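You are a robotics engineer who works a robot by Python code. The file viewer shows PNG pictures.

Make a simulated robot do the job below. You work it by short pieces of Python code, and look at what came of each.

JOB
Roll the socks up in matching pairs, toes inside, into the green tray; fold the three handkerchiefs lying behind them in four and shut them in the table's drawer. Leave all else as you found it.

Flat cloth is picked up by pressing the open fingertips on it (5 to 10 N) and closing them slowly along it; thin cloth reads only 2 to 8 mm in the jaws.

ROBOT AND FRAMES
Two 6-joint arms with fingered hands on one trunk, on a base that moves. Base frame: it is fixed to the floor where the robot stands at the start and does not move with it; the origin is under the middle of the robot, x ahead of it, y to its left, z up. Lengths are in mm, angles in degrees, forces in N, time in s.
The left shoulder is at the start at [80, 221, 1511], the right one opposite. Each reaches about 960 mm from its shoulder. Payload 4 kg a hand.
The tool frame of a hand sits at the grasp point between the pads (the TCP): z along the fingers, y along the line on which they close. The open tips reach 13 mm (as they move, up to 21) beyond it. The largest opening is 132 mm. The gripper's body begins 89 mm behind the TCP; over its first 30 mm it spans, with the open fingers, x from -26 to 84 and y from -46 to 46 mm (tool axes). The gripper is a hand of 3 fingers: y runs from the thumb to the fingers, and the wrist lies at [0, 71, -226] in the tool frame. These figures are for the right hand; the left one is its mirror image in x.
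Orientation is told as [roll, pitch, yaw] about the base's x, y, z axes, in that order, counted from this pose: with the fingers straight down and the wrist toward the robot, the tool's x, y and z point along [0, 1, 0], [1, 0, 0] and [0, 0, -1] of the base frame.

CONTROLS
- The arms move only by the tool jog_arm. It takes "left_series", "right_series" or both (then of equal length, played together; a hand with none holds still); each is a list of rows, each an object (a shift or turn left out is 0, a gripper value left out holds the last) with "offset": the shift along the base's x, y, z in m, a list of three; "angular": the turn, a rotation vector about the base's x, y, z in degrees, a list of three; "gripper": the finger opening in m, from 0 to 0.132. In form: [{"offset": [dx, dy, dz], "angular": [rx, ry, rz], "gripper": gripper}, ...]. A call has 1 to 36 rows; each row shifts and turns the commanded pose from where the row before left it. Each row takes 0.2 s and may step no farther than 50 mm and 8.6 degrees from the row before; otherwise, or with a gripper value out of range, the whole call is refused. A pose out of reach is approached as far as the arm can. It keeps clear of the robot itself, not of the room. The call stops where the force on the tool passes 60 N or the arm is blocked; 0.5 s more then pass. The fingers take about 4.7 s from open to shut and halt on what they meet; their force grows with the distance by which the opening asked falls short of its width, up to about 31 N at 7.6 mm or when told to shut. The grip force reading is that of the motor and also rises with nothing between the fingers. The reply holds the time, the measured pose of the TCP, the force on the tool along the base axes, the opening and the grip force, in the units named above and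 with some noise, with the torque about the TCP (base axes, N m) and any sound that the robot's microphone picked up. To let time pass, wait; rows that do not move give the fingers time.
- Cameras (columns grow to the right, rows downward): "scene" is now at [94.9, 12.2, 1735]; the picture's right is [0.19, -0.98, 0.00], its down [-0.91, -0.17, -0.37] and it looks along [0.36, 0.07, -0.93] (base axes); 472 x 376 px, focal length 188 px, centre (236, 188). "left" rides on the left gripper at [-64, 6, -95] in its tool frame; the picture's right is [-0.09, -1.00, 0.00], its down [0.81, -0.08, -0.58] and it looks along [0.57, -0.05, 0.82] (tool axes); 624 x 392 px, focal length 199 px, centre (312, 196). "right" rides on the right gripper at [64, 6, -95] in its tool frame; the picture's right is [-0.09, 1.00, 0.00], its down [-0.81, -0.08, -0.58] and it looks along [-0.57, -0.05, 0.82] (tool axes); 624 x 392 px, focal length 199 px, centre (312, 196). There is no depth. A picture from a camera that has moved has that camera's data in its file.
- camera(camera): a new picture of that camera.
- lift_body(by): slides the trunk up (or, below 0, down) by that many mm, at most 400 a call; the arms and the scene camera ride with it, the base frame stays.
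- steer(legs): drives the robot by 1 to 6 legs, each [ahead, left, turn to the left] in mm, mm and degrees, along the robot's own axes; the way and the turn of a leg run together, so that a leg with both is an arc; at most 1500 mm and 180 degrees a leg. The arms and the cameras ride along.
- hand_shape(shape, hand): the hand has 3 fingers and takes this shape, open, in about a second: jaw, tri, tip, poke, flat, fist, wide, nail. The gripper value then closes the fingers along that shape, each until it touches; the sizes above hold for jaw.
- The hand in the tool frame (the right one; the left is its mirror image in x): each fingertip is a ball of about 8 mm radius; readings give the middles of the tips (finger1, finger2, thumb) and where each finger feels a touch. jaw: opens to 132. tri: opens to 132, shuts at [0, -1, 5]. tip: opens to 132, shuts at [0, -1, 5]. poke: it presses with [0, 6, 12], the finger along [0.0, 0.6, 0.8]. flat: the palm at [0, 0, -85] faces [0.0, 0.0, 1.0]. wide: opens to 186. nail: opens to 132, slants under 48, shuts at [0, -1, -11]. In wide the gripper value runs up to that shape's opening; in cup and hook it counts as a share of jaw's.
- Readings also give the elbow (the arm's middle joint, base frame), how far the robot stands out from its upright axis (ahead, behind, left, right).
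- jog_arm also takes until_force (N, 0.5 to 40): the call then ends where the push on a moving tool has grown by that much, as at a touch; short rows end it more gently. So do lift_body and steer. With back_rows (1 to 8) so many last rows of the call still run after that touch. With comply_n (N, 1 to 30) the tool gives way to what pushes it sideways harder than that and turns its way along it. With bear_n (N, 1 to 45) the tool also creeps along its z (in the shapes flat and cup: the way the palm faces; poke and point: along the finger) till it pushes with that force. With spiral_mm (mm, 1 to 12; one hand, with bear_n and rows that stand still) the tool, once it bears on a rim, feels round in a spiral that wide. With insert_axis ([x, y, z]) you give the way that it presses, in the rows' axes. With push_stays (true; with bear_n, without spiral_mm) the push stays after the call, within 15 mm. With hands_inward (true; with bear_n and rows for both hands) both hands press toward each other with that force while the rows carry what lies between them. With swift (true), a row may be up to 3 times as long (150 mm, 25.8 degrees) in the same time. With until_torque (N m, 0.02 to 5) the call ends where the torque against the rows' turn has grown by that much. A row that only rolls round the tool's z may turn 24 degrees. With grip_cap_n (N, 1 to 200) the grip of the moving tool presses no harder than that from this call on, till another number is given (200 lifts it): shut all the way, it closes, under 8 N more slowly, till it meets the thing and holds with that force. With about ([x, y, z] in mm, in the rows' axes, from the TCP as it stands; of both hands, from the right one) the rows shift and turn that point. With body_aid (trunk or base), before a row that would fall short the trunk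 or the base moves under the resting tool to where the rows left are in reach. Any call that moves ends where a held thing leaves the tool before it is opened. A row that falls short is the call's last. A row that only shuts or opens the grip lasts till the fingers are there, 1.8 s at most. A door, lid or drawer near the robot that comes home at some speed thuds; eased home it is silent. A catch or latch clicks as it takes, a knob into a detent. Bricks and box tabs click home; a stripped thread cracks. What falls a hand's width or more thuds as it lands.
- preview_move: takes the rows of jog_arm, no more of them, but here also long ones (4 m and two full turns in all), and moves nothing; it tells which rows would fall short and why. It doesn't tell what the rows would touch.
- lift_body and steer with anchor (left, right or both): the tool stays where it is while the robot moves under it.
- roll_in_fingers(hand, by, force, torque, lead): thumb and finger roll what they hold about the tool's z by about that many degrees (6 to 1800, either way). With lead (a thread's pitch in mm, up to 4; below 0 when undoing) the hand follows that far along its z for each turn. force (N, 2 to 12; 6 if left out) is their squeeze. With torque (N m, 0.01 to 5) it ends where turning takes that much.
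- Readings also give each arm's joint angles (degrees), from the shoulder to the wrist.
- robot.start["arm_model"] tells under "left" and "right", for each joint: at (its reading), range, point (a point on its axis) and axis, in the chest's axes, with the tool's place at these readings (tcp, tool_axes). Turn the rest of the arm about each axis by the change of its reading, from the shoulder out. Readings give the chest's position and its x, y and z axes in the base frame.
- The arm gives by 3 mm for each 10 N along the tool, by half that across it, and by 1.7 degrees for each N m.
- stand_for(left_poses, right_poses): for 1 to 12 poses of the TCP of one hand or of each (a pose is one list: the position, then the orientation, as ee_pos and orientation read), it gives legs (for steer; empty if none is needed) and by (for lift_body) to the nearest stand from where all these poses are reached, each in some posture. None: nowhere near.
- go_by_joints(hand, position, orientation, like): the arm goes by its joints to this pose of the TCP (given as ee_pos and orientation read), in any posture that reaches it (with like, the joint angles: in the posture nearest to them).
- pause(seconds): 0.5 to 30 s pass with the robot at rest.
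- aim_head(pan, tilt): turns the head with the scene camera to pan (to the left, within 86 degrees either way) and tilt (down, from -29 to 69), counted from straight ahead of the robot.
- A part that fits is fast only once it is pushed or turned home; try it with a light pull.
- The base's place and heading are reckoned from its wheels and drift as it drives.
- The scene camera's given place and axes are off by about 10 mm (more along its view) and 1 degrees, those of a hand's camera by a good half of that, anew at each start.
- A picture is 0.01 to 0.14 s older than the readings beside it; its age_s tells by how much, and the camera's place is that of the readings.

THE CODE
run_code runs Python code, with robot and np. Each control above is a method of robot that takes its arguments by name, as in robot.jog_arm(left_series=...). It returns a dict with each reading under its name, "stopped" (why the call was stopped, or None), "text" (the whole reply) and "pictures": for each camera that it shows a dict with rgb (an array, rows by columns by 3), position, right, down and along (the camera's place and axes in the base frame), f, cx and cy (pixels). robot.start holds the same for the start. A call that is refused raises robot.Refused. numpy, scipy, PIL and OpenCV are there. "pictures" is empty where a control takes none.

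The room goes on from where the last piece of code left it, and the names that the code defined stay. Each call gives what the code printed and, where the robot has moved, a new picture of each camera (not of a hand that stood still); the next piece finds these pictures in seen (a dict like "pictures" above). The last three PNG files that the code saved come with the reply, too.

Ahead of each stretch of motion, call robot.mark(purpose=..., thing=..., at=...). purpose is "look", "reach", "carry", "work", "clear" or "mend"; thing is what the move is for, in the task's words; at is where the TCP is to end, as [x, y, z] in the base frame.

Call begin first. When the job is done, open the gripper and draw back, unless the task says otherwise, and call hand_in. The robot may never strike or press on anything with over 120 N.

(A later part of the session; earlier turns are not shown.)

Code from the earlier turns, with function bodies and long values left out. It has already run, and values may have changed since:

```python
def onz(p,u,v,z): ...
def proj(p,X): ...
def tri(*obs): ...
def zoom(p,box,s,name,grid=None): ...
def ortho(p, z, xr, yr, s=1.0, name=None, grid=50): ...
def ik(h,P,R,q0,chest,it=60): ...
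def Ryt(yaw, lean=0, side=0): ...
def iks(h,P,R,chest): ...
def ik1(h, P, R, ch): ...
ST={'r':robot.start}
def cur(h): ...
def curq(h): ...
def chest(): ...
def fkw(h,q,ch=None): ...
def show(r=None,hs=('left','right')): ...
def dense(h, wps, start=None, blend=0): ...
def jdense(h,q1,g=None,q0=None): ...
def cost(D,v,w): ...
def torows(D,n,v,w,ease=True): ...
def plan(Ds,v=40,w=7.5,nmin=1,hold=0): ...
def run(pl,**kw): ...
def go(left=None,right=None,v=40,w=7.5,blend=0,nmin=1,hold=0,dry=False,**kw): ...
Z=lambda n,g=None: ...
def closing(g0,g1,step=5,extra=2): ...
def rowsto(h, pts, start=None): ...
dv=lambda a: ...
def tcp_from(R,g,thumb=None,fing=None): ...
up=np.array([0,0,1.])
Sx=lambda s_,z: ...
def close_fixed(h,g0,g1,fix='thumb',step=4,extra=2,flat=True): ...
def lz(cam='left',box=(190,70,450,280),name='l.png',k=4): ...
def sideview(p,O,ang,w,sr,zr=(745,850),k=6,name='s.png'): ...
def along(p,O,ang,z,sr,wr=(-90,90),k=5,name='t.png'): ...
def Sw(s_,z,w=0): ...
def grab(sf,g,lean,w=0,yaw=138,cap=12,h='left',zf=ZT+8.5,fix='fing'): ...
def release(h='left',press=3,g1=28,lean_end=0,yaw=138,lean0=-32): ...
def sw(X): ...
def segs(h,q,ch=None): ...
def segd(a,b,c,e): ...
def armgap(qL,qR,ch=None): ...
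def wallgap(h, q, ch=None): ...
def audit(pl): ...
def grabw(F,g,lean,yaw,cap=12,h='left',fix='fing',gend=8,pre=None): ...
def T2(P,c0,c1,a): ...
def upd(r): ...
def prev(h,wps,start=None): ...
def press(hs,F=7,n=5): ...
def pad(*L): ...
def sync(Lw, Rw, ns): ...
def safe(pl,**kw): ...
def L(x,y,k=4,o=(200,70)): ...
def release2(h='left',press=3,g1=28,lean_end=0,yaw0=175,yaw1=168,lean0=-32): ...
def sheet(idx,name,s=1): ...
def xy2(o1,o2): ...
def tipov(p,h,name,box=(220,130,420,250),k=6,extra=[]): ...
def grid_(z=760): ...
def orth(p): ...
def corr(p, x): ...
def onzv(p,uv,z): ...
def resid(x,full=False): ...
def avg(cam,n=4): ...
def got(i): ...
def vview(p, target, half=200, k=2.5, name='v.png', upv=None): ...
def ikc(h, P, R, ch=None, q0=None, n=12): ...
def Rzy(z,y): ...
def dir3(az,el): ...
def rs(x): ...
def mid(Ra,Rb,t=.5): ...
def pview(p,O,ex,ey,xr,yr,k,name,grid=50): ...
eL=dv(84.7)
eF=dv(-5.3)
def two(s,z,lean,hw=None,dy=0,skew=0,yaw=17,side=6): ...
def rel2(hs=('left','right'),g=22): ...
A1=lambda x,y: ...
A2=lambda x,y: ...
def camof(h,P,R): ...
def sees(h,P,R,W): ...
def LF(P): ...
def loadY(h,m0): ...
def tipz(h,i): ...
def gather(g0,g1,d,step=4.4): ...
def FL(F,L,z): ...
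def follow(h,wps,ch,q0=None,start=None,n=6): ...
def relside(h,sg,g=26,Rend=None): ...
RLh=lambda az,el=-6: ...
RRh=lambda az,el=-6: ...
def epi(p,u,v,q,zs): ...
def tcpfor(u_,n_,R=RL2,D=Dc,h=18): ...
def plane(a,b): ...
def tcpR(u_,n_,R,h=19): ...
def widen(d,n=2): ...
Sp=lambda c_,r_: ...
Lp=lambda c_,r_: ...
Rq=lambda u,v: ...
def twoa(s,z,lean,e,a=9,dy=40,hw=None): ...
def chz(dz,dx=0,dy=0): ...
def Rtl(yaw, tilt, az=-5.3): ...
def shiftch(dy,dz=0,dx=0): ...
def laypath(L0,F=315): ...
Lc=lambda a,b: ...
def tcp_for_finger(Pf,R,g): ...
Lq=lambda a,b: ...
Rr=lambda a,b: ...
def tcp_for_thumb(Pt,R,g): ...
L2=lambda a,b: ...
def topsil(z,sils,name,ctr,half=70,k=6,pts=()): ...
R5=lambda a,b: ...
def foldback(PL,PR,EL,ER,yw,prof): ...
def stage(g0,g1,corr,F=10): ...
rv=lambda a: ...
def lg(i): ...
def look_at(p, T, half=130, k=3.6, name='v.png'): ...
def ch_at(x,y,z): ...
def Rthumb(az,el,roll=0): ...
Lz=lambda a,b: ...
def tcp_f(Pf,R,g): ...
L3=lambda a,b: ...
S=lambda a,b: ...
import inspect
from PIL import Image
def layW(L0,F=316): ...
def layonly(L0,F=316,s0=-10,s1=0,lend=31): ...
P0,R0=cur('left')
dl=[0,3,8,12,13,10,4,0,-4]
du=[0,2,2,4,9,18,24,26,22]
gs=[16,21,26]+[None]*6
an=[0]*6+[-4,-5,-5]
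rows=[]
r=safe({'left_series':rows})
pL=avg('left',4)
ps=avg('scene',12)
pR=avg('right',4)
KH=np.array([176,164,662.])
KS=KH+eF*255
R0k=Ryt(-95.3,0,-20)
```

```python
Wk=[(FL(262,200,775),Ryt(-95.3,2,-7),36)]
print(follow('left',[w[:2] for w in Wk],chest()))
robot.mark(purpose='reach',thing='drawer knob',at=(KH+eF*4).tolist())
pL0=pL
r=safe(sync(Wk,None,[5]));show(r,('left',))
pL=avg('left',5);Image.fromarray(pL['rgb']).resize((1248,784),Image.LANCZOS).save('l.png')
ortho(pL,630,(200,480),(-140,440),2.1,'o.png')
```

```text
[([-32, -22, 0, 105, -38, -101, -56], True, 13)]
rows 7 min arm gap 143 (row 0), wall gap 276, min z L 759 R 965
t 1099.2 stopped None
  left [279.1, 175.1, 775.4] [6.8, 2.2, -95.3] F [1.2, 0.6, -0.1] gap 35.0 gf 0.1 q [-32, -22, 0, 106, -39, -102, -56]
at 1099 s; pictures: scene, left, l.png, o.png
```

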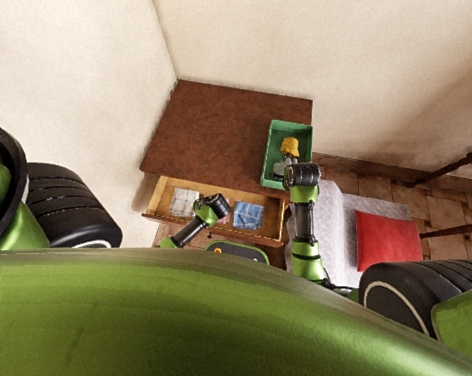

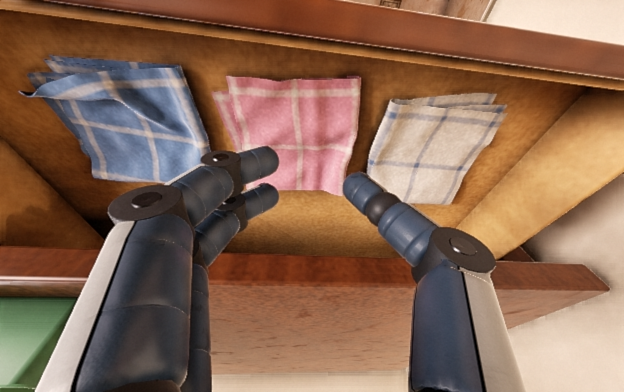

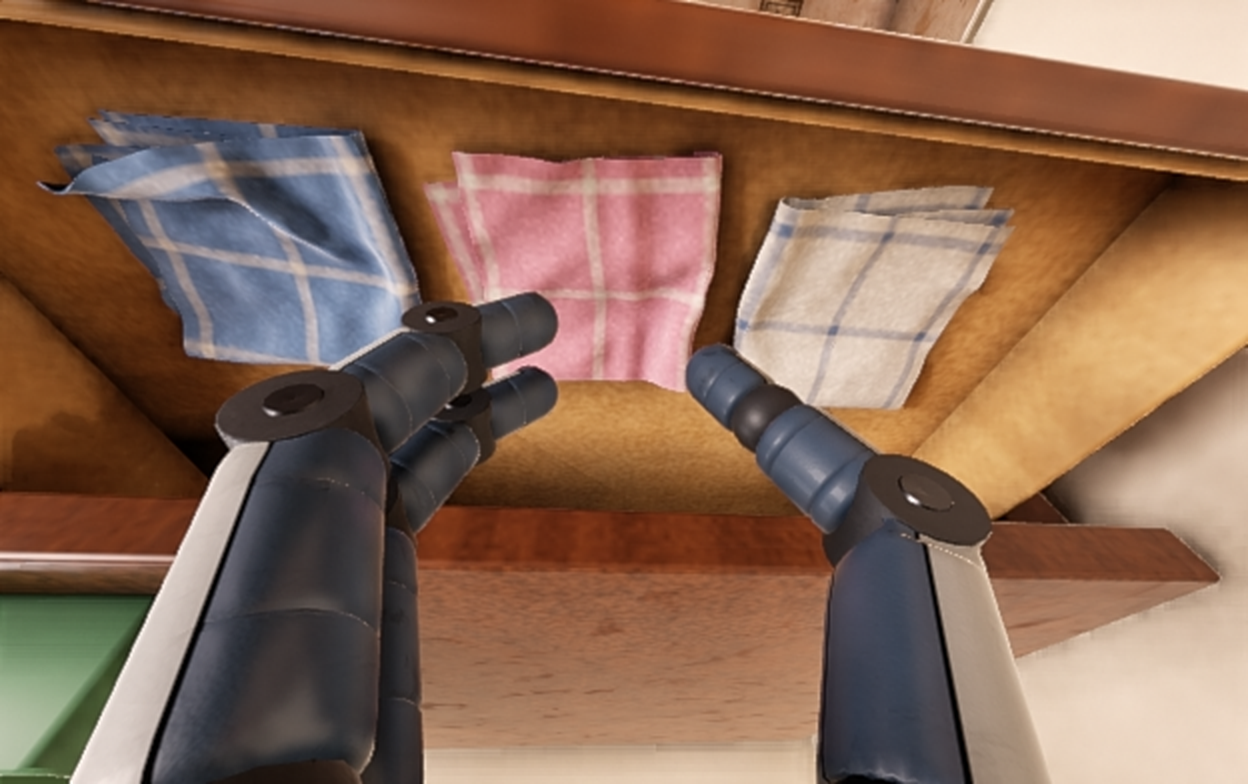

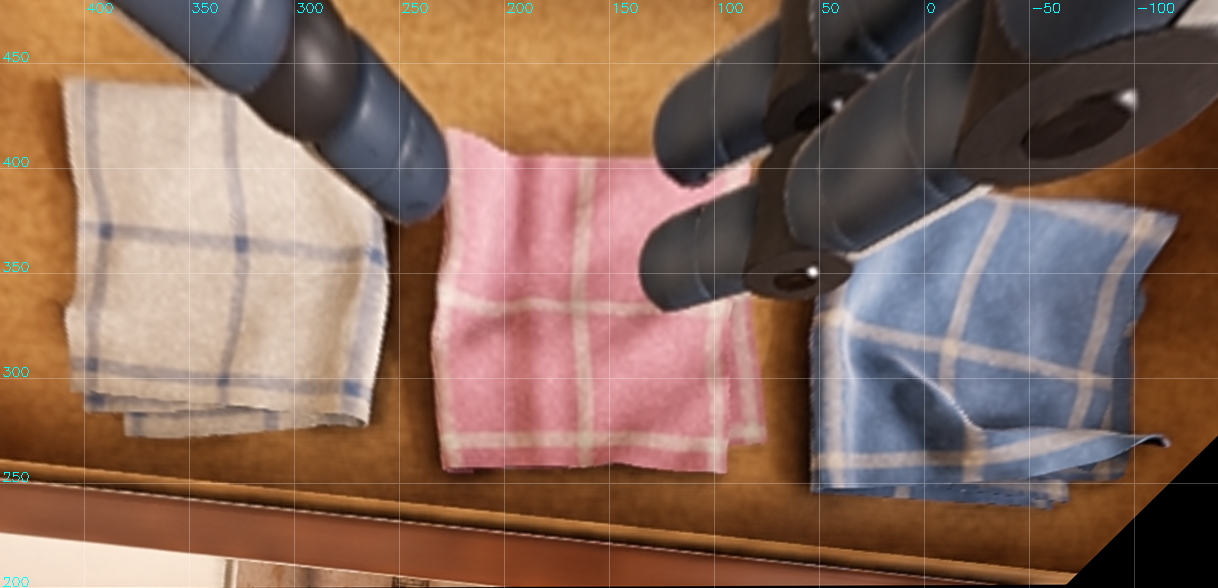

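```python
pL=avg('left',10);ps=avg('scene',12)
zoom(pL,(10,45,230,195),5.5,'l.png',grid=20)
T=np.array([290,-30,640.])
u=proj(ps,T[None])[0];print(u,ps['position'],pL['position'])
zoom(ps,(int(u[0])-22,int(u[1])-20,int(u[0])+22,int(u[1])+14),26,'s.png',grid=5)
```

```text
[248.22702282 220.07198302] [  50.01094387   22.94584246 1653.87227901] [209.00426019 172.7377955  858.12646489]
at 1099 s; pictures: l.png, s.png
```

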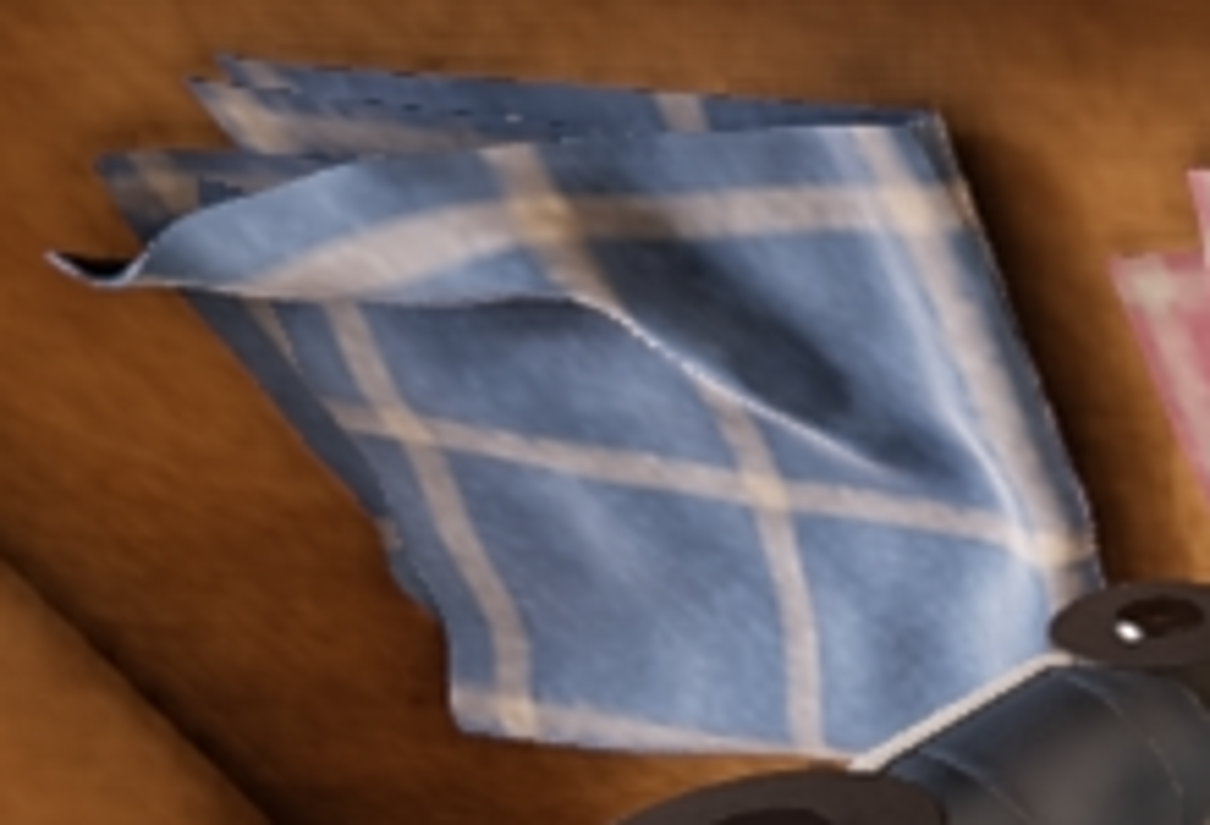

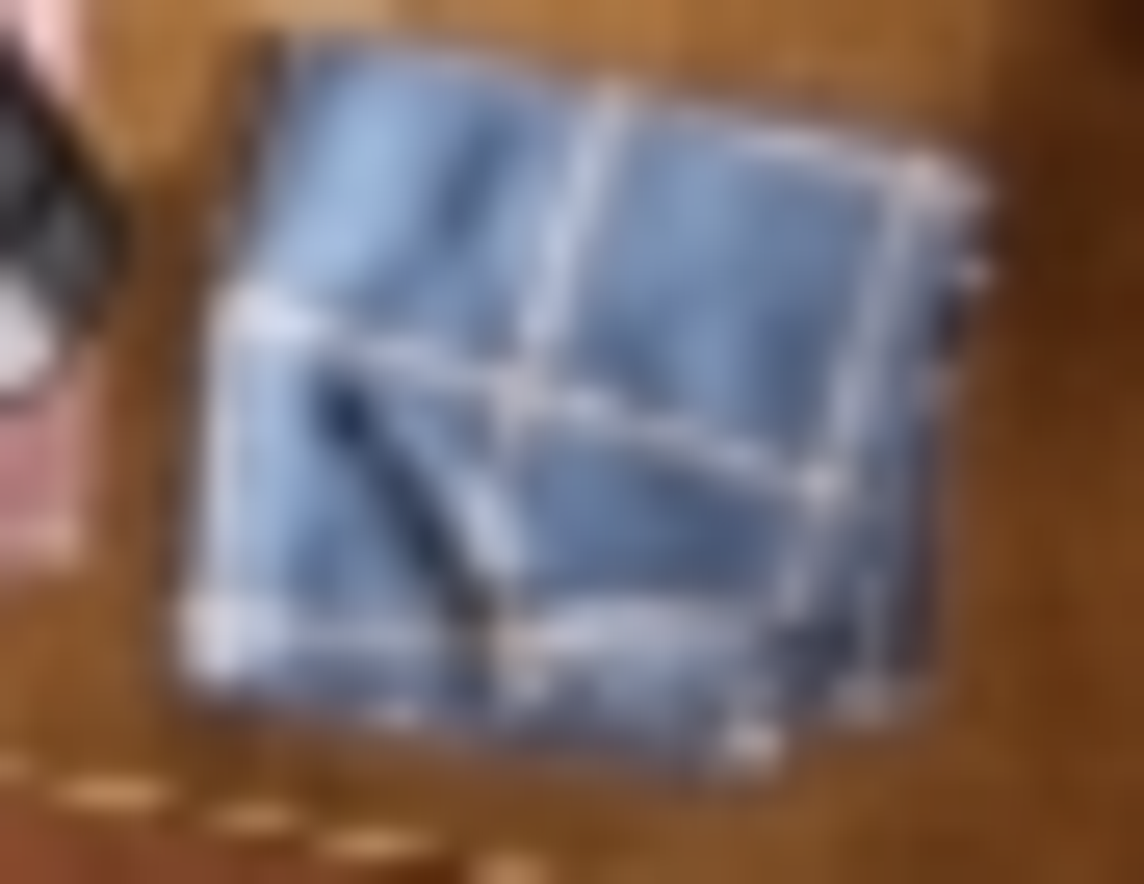

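```python
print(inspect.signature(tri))
def zl(x,y): return (10+x/5.5,45+y/5.5)
for nm,(x,y) in dict(tip=(47,255),crest=(580,295),cross=(540,215),mid=(765,490),midR=(400,425),lowc=(220,55),lowc2=(97,160),farc=(455,725)).items():
    print(nm,[(z,onz(pL,*zl(x,y),z).round()[:2].tolist()) for z in (622,630,640,650,660,670)])
x0,y0=int(u[0])-22,int(u[1])-20
for nm,(x,y) in dict(cross=(520,650),mid=(525,395),midR=(820,485),lowc=(760,760),lowc2=(930,700),farc=(985,190),tip=(770,640)).items():
    print('S',nm,[(z,onz(ps,x0+x/26,y0+y/26,z).round()[:2].tolist()) for z in (630,660)])
# drawer front panel
for nm,uv,z in [('panel top inner',(200,31),720),('panel top outer',(360,2),720),('inner wall top',(200,42),703)]:
    print(nm,LF(onz(pL,*uv,z)))
for le in (0,-12,-24):
    for sd in (0,6):
        R=Ryt(-95.3,le,sd)
        W=[(np.array([305,20,730.]),R),(np.array([305,-50,652.]),R),(np.array([256,-58,646.]),R),(np.array([262,-50,740.]),R)]
        o=follow('left',W,chest());print(le,sd,[a[2] if a[1] else -1 for a in o],o[2][0],[round(armgap(np.array(a[0],float),curq('right'))) for a in o],prev('left',W)[:80])
```

```text
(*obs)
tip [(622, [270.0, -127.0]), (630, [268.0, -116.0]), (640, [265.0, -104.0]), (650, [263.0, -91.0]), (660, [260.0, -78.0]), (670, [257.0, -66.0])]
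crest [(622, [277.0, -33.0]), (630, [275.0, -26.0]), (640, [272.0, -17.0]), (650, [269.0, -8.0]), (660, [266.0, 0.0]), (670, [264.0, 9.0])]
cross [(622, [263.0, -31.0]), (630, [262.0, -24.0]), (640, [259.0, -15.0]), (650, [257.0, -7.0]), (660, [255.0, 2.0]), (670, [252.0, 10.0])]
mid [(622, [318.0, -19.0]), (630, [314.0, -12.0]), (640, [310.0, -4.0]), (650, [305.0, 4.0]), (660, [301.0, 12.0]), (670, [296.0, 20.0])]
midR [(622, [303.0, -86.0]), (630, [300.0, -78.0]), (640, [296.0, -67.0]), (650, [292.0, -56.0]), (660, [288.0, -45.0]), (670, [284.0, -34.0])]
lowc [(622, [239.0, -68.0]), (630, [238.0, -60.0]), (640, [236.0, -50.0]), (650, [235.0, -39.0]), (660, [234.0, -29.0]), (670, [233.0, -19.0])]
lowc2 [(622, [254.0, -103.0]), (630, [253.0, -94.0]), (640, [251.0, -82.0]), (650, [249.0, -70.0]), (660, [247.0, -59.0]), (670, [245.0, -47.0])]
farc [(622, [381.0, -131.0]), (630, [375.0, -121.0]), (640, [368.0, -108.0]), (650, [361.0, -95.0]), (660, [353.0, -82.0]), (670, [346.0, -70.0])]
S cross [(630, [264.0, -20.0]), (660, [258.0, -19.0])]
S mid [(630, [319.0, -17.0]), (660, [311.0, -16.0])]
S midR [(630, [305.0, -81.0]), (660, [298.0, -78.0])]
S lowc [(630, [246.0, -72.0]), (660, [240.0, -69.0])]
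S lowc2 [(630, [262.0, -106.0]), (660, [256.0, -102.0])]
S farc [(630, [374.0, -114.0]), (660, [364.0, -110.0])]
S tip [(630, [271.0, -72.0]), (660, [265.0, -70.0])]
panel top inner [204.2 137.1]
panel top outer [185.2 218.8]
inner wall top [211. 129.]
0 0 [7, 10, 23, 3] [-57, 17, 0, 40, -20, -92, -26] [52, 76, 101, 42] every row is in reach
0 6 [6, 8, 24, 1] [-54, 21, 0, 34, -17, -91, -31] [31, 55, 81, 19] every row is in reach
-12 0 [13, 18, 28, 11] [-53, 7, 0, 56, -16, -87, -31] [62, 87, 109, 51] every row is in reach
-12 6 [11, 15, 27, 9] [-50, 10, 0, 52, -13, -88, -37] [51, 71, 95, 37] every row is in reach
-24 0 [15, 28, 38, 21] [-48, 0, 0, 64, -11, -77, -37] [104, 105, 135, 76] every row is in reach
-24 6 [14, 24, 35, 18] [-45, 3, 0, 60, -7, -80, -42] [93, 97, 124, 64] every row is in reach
at 1099 s; pictures: scene
```

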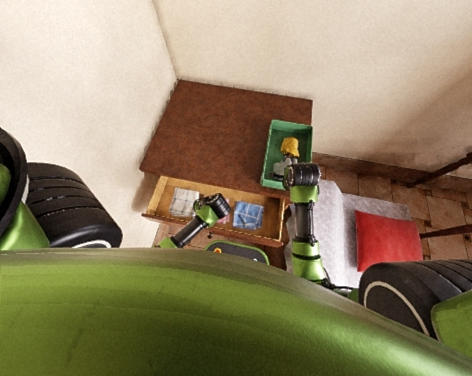

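```python
Rs_=Ryt(-95.3,-12,4)
W=[(np.array([296,60,745.]),Ryt(-95.3,-7,0),12),(np.array([304,-35,705.]),Rs_,12),(np.array([304,-52,668.]),Rs_,12)]
print(follow('left',[w[:2] for w in W],chest()))
robot.mark(purpose='mend',thing='blue handkerchief: smooth the raised corner',at=[248,-58,648])
r=safe(sync(W,None,[4,4,3]));show(r,('left',))
pL1=pL
pL=avg('left',5);Image.fromarray(pL['rgb']).resize((1248,784),Image.LANCZOS).save('l.png')
ortho(pL,635,(210,400),(-140,80),4,'o.png')
```

```text
[([-38, -8, 0, 91, -26, -103, -52], True, 11), ([-43, 5, 0, 69, -17, -97, -45], True, 12), ([-45, 11, 0, 56, -16, -90, -41], True, 19)]
rows 13 min arm gap 47 (row 8), wall gap 277, min z L 668 R 966
t 1102.2 stopped None
  left [304.1, -52.9, 667.8] [-4.1, -12.2, -94.5] F [0.7, -0.7, 0.0] gap 11.7 gf 0.0 q [-45, 10, 0, 56, -16, -90, -41]
at 1102 s; pictures: scene, left, l.png, o.png
```

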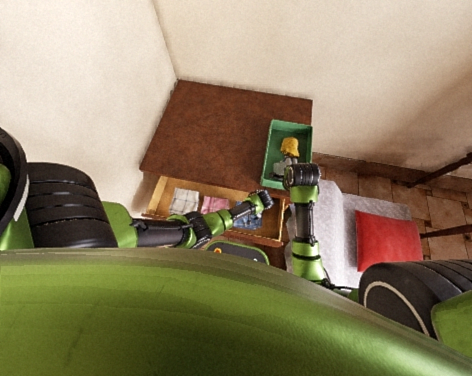

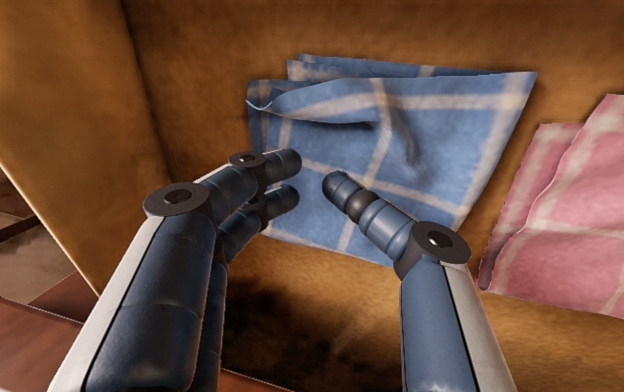

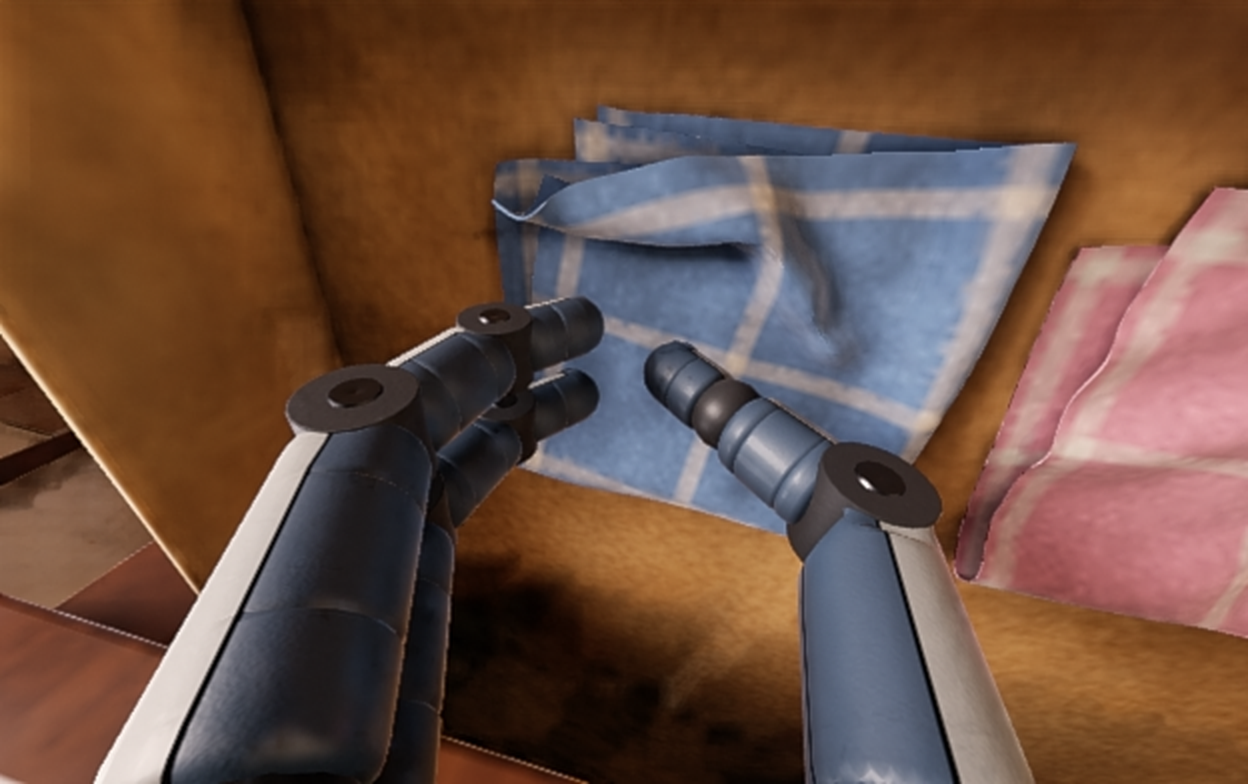

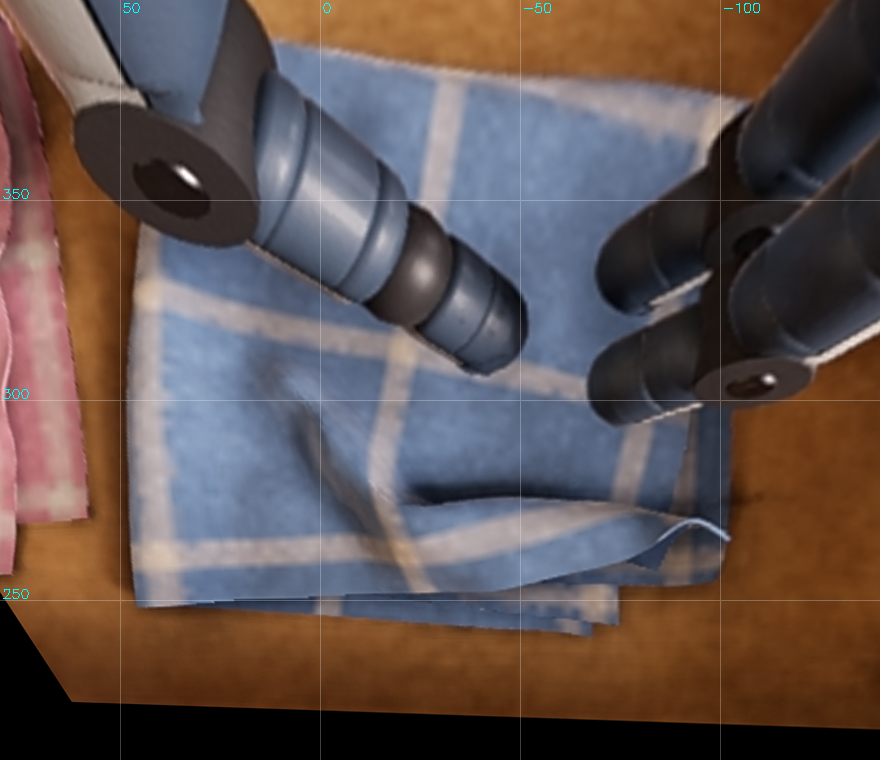

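```python
zoom(pL,(230,40,430,170),6,'l.png')
for nm,a,b in [('tip',zl(47,255),(246.5,100.5)),('notch',zl(115,282),(260.5,109.5)),('cross',zl(540,215),(382.5,100.5)),('mid',zl(765,490),(369,182)),('lowc',zl(220,55),(299,53.5)),('foldcorner',zl(935,115),(537,72)),('edge mid',zl(510,148),(379,78))]:
    print(nm,tri((pL1,*a),(pL,*b)))
```

```text
tip (array([263.91117446, -96.23257416, 645.93533139]), [0.25475448153954483, 0.25475448153959096])
notch (array([268.08363301, -87.780517  , 646.91836948]), [0.37409593275255965, 0.3740959327523802])
cross (array([261.64038291, -20.60831519, 633.87733053]), [0.9761081905096223, 0.9761081905095768])
mid (array([318.08200495, -18.54184375, 622.54937244]), [0.22803337657905323, 0.22803337657924796])
lowc (array([239.42597755, -72.36008502, 617.61363722]), [0.2630829389934358, 0.2630829389934511])
foldcorner (array([247.55954169,  51.10992961, 625.68610504]), [0.5761740914341351, 0.5761740914341276])
edge mid (array([251.64405485, -23.82970493, 627.93275789]), [0.21414196150145087, 0.21414196150151935])
at 1102 s; pictures: l.png
```

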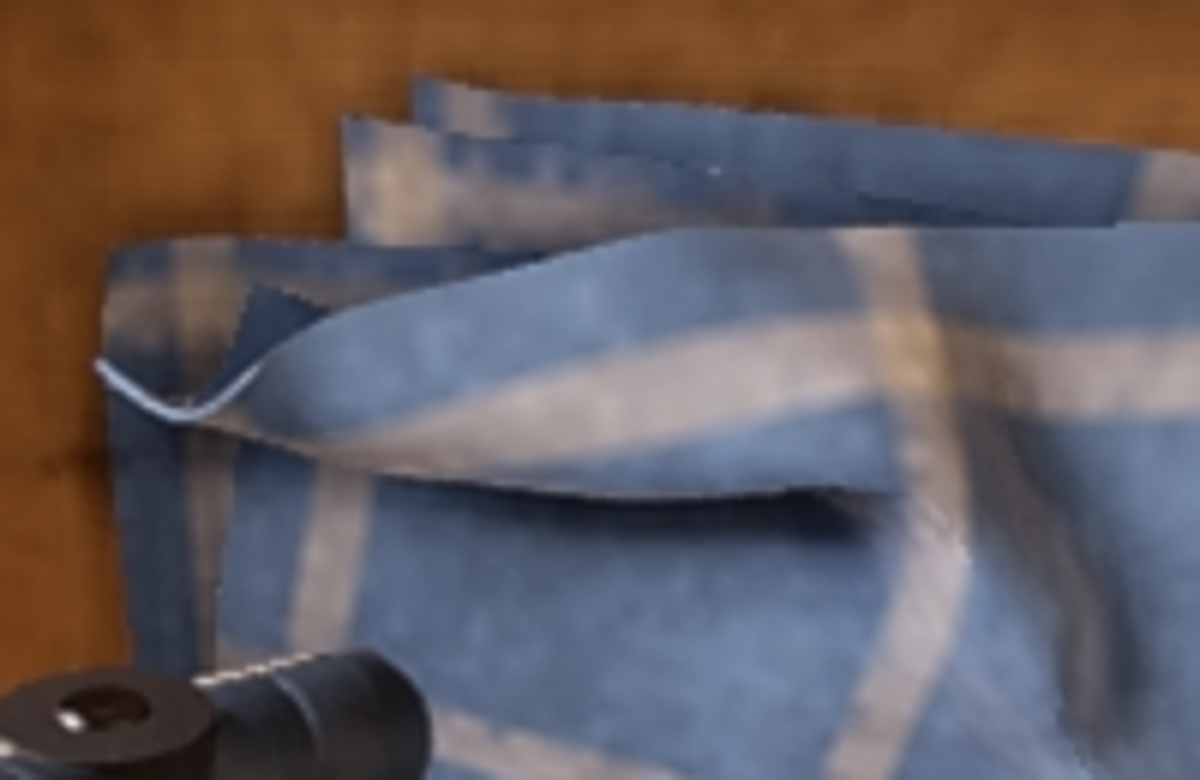

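```python
R1=Ryt(-95.3,-10,6);R2=Ryt(-95.3,-9,8)
pts=[([300,-56,655],Ryt(-95.3,-11,5),None),([294,-59,646],R1,None),([284,-60,643],R1,None),([272,-60,643],R2,None),([260,-60,643],R2,None),([250,-60,642],R2,None),([243,-60,641],R2,None)]
print(follow('left',[(np.array(p,float),R) for p,R,g in pts],chest())[-1])
r=safe({'left_series':rowsto('left',pts)},until_force=5);show(r,('left',))
pL2=avg('left',4);Image.fromarray(pL2['rgb']).resize((1248,784),Image.LANCZOS).save('l.png')
```

```text
([-52, 13, 0, 46, -12, -89, -35], True, 26)
rows 7 min arm gap 73 (row 0), wall gap 335, min z L 641 R 966
t 1105.8 stopped None
  left [243.0, -59.7, 640.8] [-8.2, -8.8, -93.8] F [1.0, -0.8, -0.4] gap 11.7 gf 0.0 q [-52, 13, 0, 47, -12, -89, -35]
at 1106 s; pictures: scene, left, l.png
```

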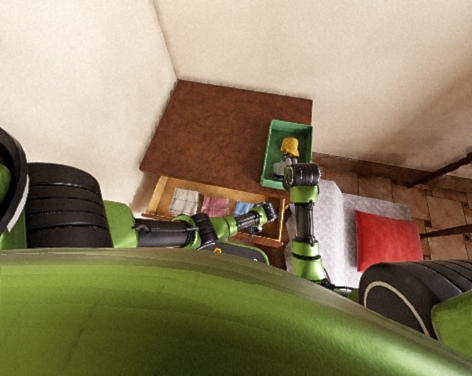

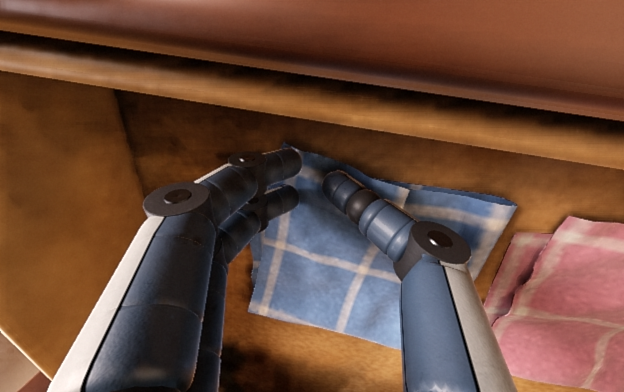

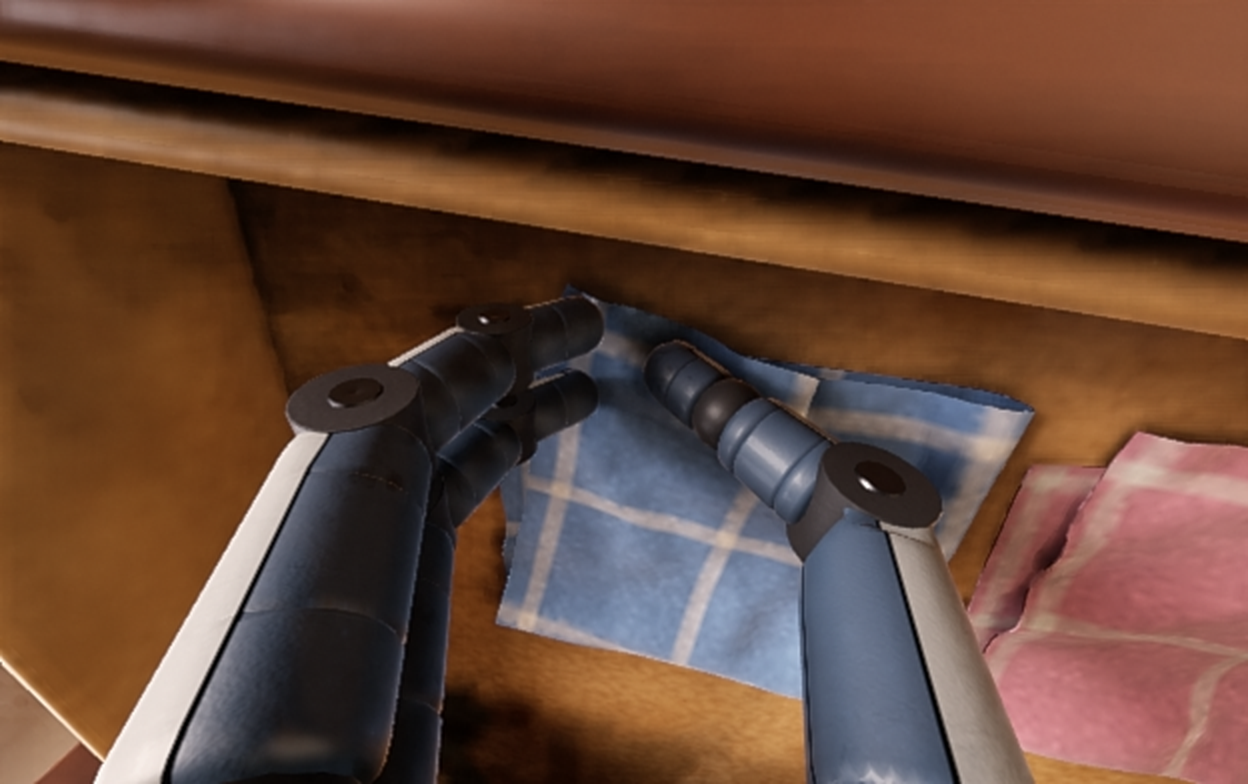

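```python
W=[(np.array([249,-57,690.]),Ryt(-95.3,-11,5)),(np.array([252,-10,745.]),Ryt(-95.3,-11,0),36),(np.array([236,85,768.]),Ryt(-95.3,-7,-6),36)]
print(follow('left',[w[:2] for w in W],chest()))
robot.mark(purpose='reach',thing='drawer knob',at=(KH+eF*4).tolist())
r=safe(sync(W,None,[3,3,4]));show(r,('left',))
pL=avg('left',5);Image.fromarray(pL['rgb']).resize((1248,784),Image.LANCZOS).save('l.png')
ortho(pL,625,(180,460),(-140,440),2.1,'o.png')
```

```text
[([-52, 5, 0, 67, -13, -98, -37], True, 17), ([-50, -6, 0, 89, -18, -105, -40], True, 10), ([-48, -20, 0, 104, -26, -105, -42], True, 9)]
rows 12 min arm gap 70 (row 4), wall gap 263, min z L 645 R 966
t 1108.8 stopped None
  left [235.9, 85.1, 768.6] [6.0, -6.8, -96.3] F [1.5, -0.5, -0.2] gap 35.2 gf 0.1 q [-48, -20, 0, 105, -26, -106, -42]
at 1109 s; pictures: scene, left, l.png, o.png
```

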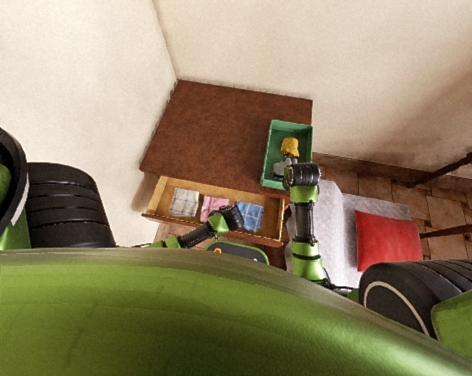

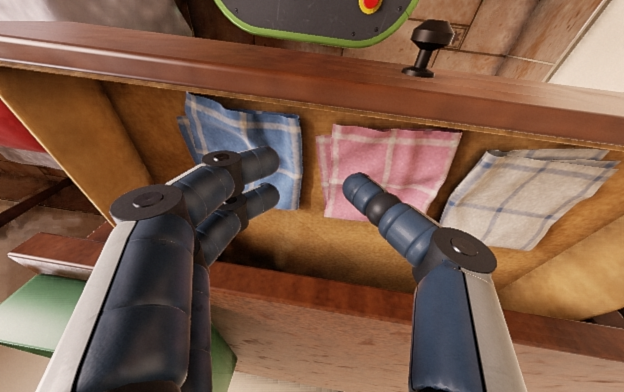

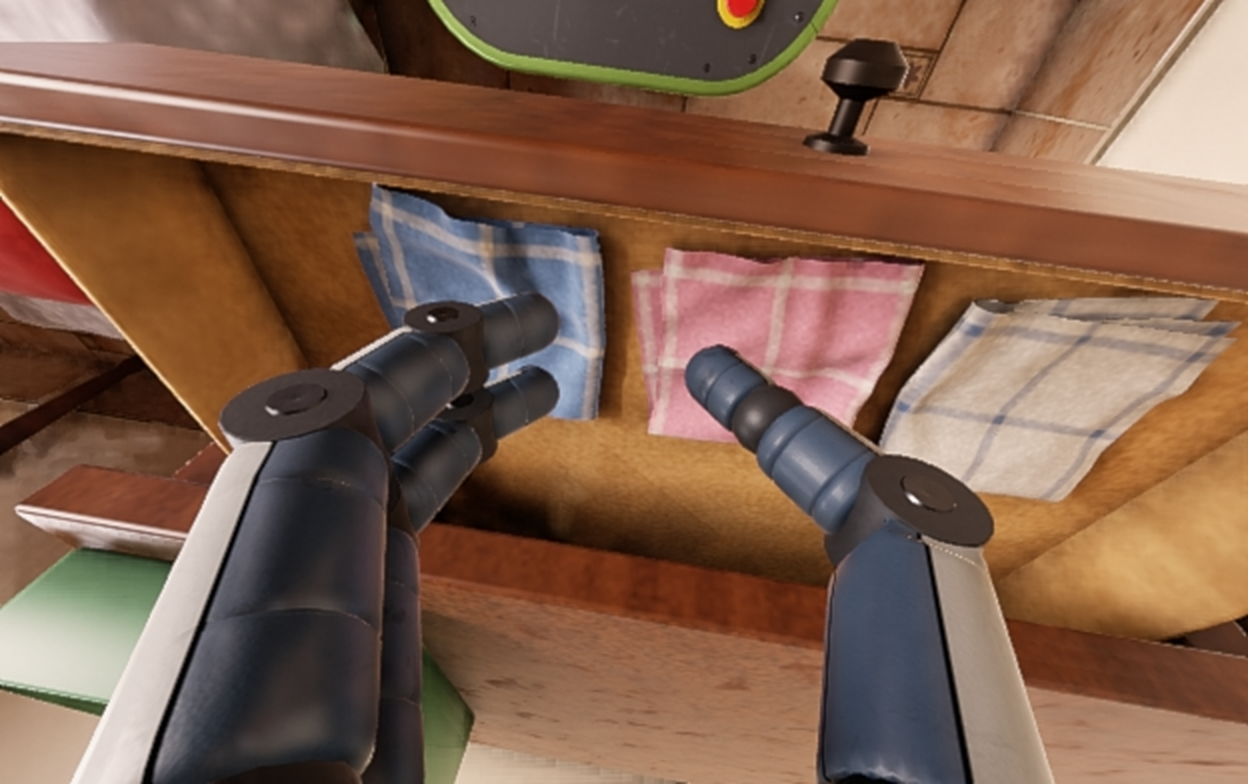

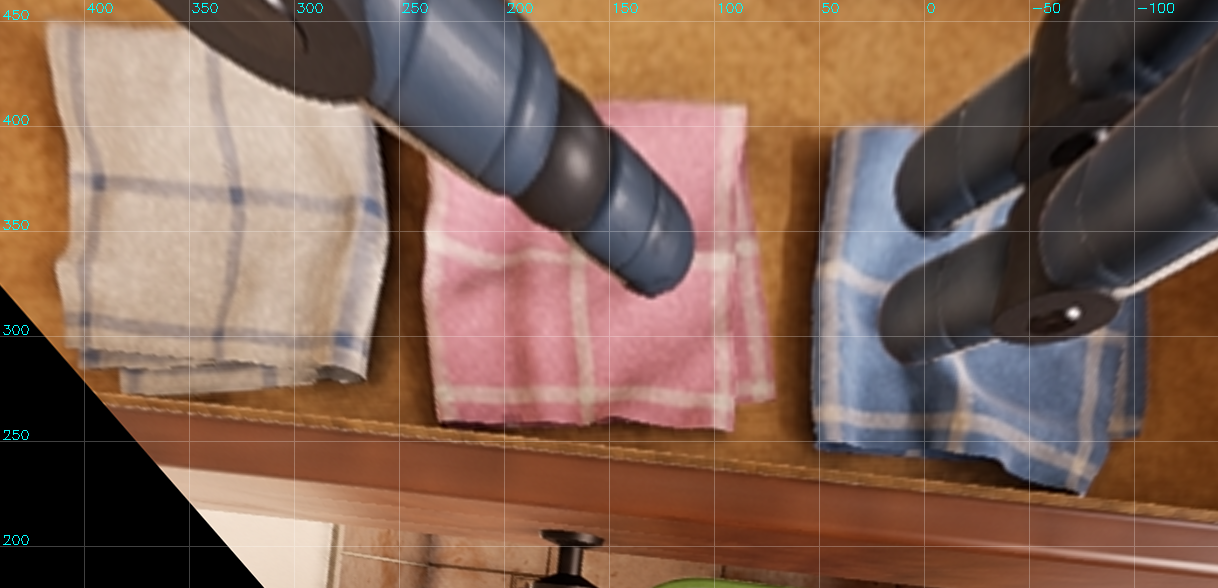

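```python
for nm,uv in dict(c=(432,34),l=(411,36),r=(454,36),face=(436,21),neck=(425,55),base=(418,73)).items():
    P=onz(pL,*uv,661);print(nm,P.round(1),LF(P))
zoom(pL,(380,0,490,100),8,'l.png')
Rk=Ryt(-95.3,-3,-18)
K=onz(pL,432,34,661)
W=[(FL(175,LF(K)[1]-25,755),Ryt(-95.3,-5,-13)),(K+eF*2-Rk[:,2]*55,Rk),(K+eF*2,Rk),(K+eF*130,Ryt(-95.3,-3,-28)),(K+eF*260,Ryt(-95.3,-3,-40))]
o=follow('left',W,chest());print(o);print(prev('left',W))
print([round(armgap(np.array(a[0],float),curq('right'))) for a in o],[round(wallgap('left',np.array(a[0],float))) for a in o])
```

```text
c [174.5 158.5 661. ] [159.1 173.9]
l [175.5 144.5 661. ] [161.4 160.1]
r [175.8 173.7 661. ] [159.  189.2]
face [167.6 158.6 661. ] [152.2 173.4]
neck [186.8 157.9 661. ] [171.4 174.5]
base [198.4 156.6 661. ] [183.1 174.2]
[([-60, -30, 0, 107, -26, -103, -24], True, 10), ([-76, -32, 0, 99, -23, -101, -5], True, 13), ([-69, -27, 0, 86, -26, -92, -7], True, 16), ([-42, -19, 0, 78, -46, -76, -19], True, 26), ([-29, -6, 0, 61, -61, -62, -12], True, 41)]
every row is in reach
[199, 241, 269, 251, 221] [198, 171, 205, 275, 333]
at 1109 s; pictures: scene, l.png
```

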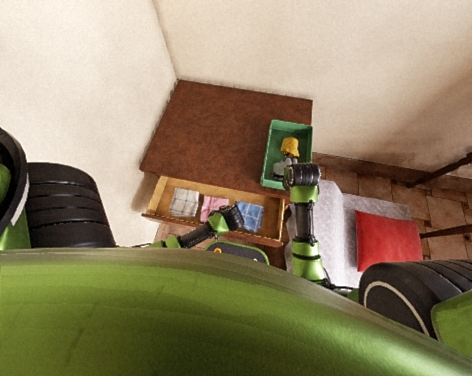

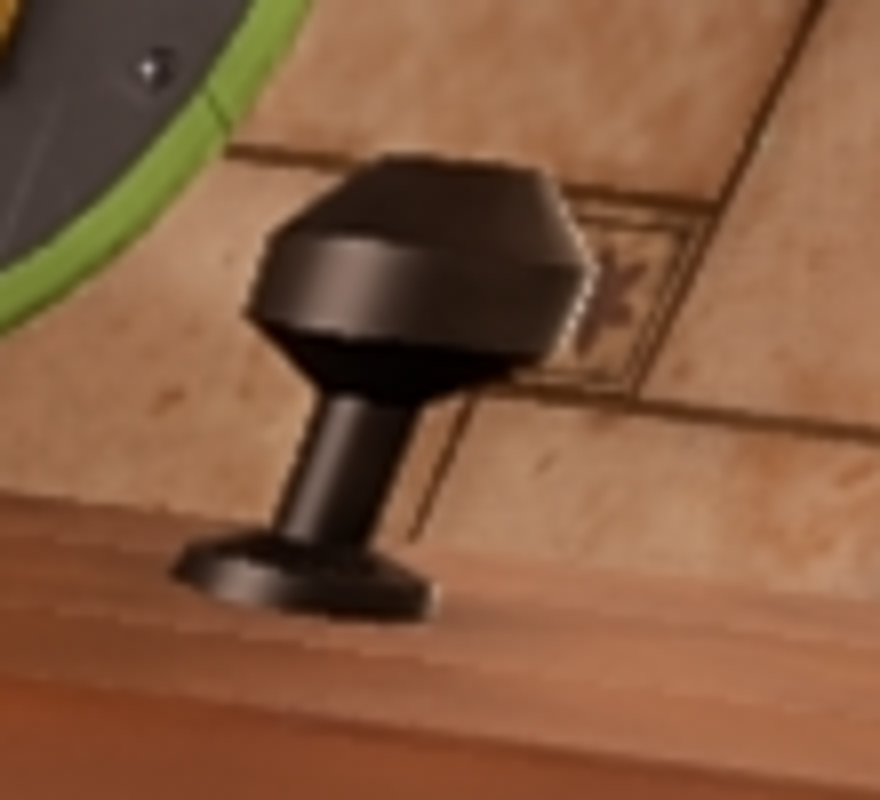

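```python
pK0=pL
Rk=Ryt(-95.3,-2,-18)
Kt=FL(157,175,662)
W=[(FL(176,150,756),Ryt(-95.3,-5,-13),42),(Kt-Rk[:,2]*52,Rk,42)]
r=safe(sync(W,None,[4,4]));show(r,('left',))
pL=avg('left',5);Image.fromarray(pL['rgb']).resize((1248,784),Image.LANCZOS).save('l.png')
```

```text
rows 10 min arm gap 158 (row 0), wall gap 172, min z L 711 R 966
t 1111.4 stopped None
  left [156.8, 163.0, 711.5] [18.4, -2.1, -95.7] F [2.3, 0.3, 0.0] gap 41.4 gf 0.1 q [-78, -32, 0, 99, -21, -103, -2]
at 1111 s; pictures: scene, left, l.png
```

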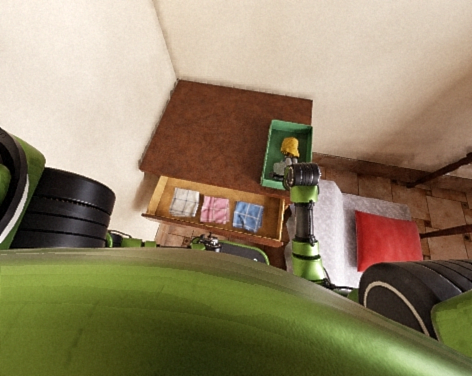

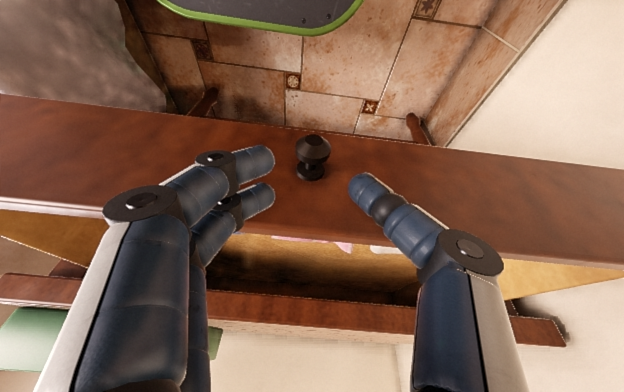

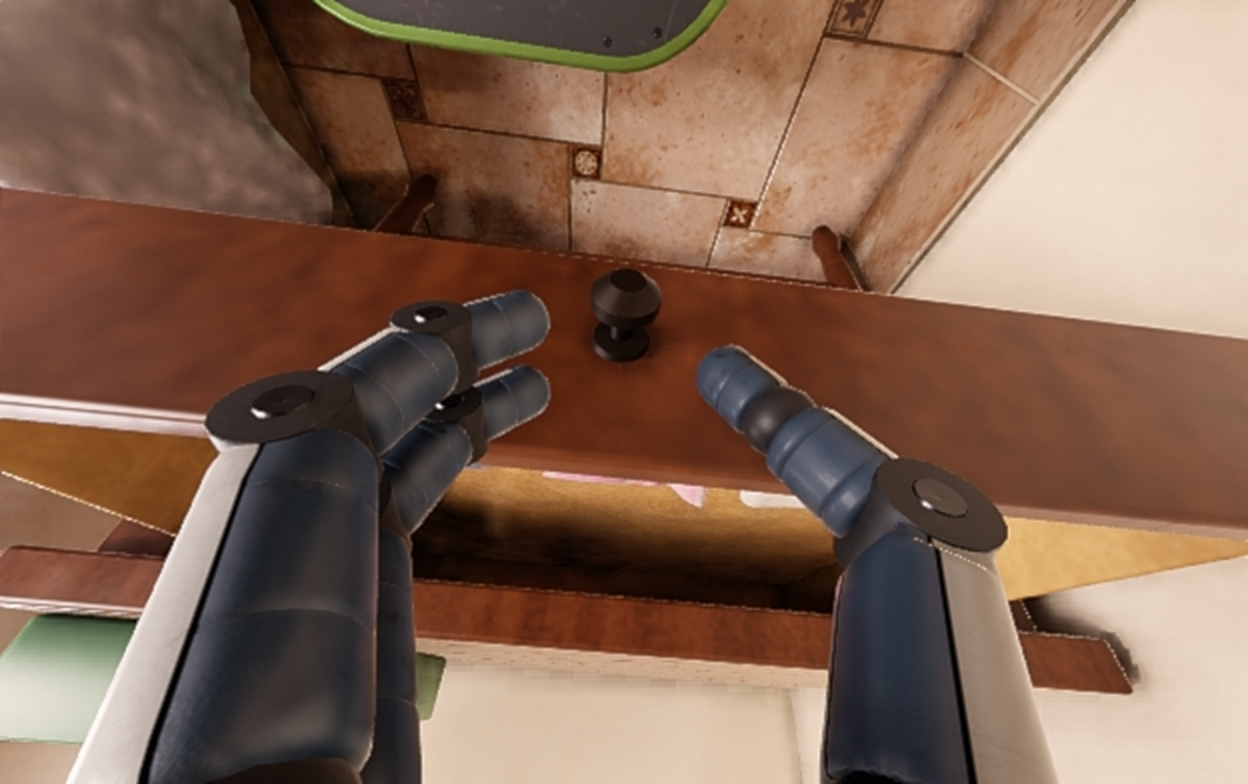

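```python
X,e=tri((pK0,432.5,35.5),(pL,313.2,150));print(X,LF(X),e)
X2,e=tri((pK0,418,73),(pL,310.5,171));print(X2,LF(X2),e)
ps=avg('scene',10)
ortho(ps,628,(170,500),(-200,560),1.6,'v.png')
```

```text
[175.58439873 160.25906804 658.27946194] [160.  175.8] [0.26754291489258153, 0.26754291489255627]
[198.99104211 157.72770712 658.47515373] [183.6 175.4] [0.3713413233418702, 0.37134132334190784]
at 1111 s; pictures: v.png
```

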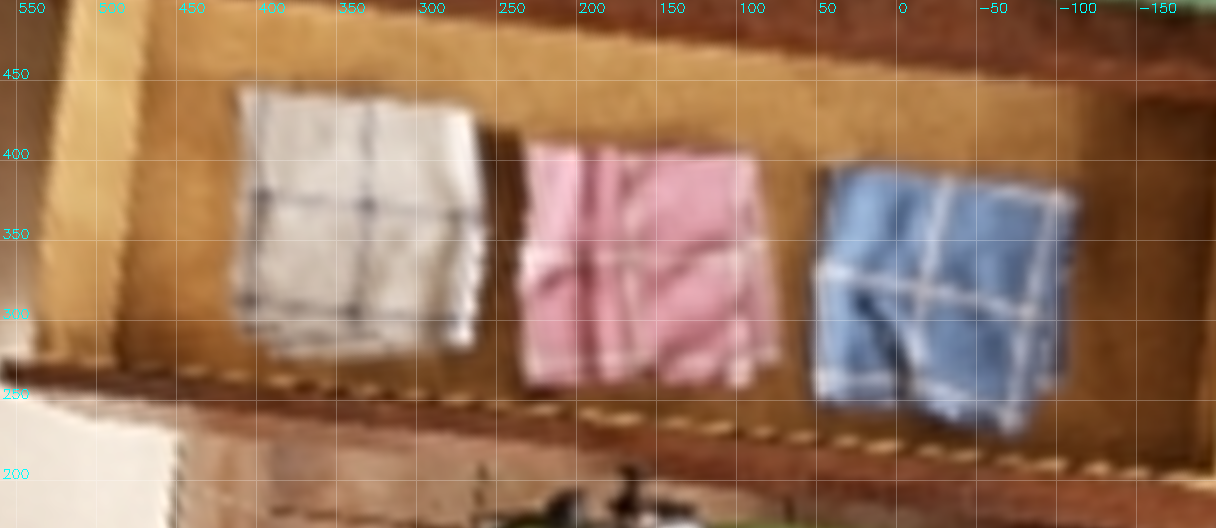

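```python
zoom(pL1,(200,60,520,215),4,'l.png');zoom(pK0,(300,110,624,260),4,'r.png');zoom(pL0,(0,0,430,200),3,'o.png')
```

```text
at 1111 s; pictures: l.png, r.png, o.png
```

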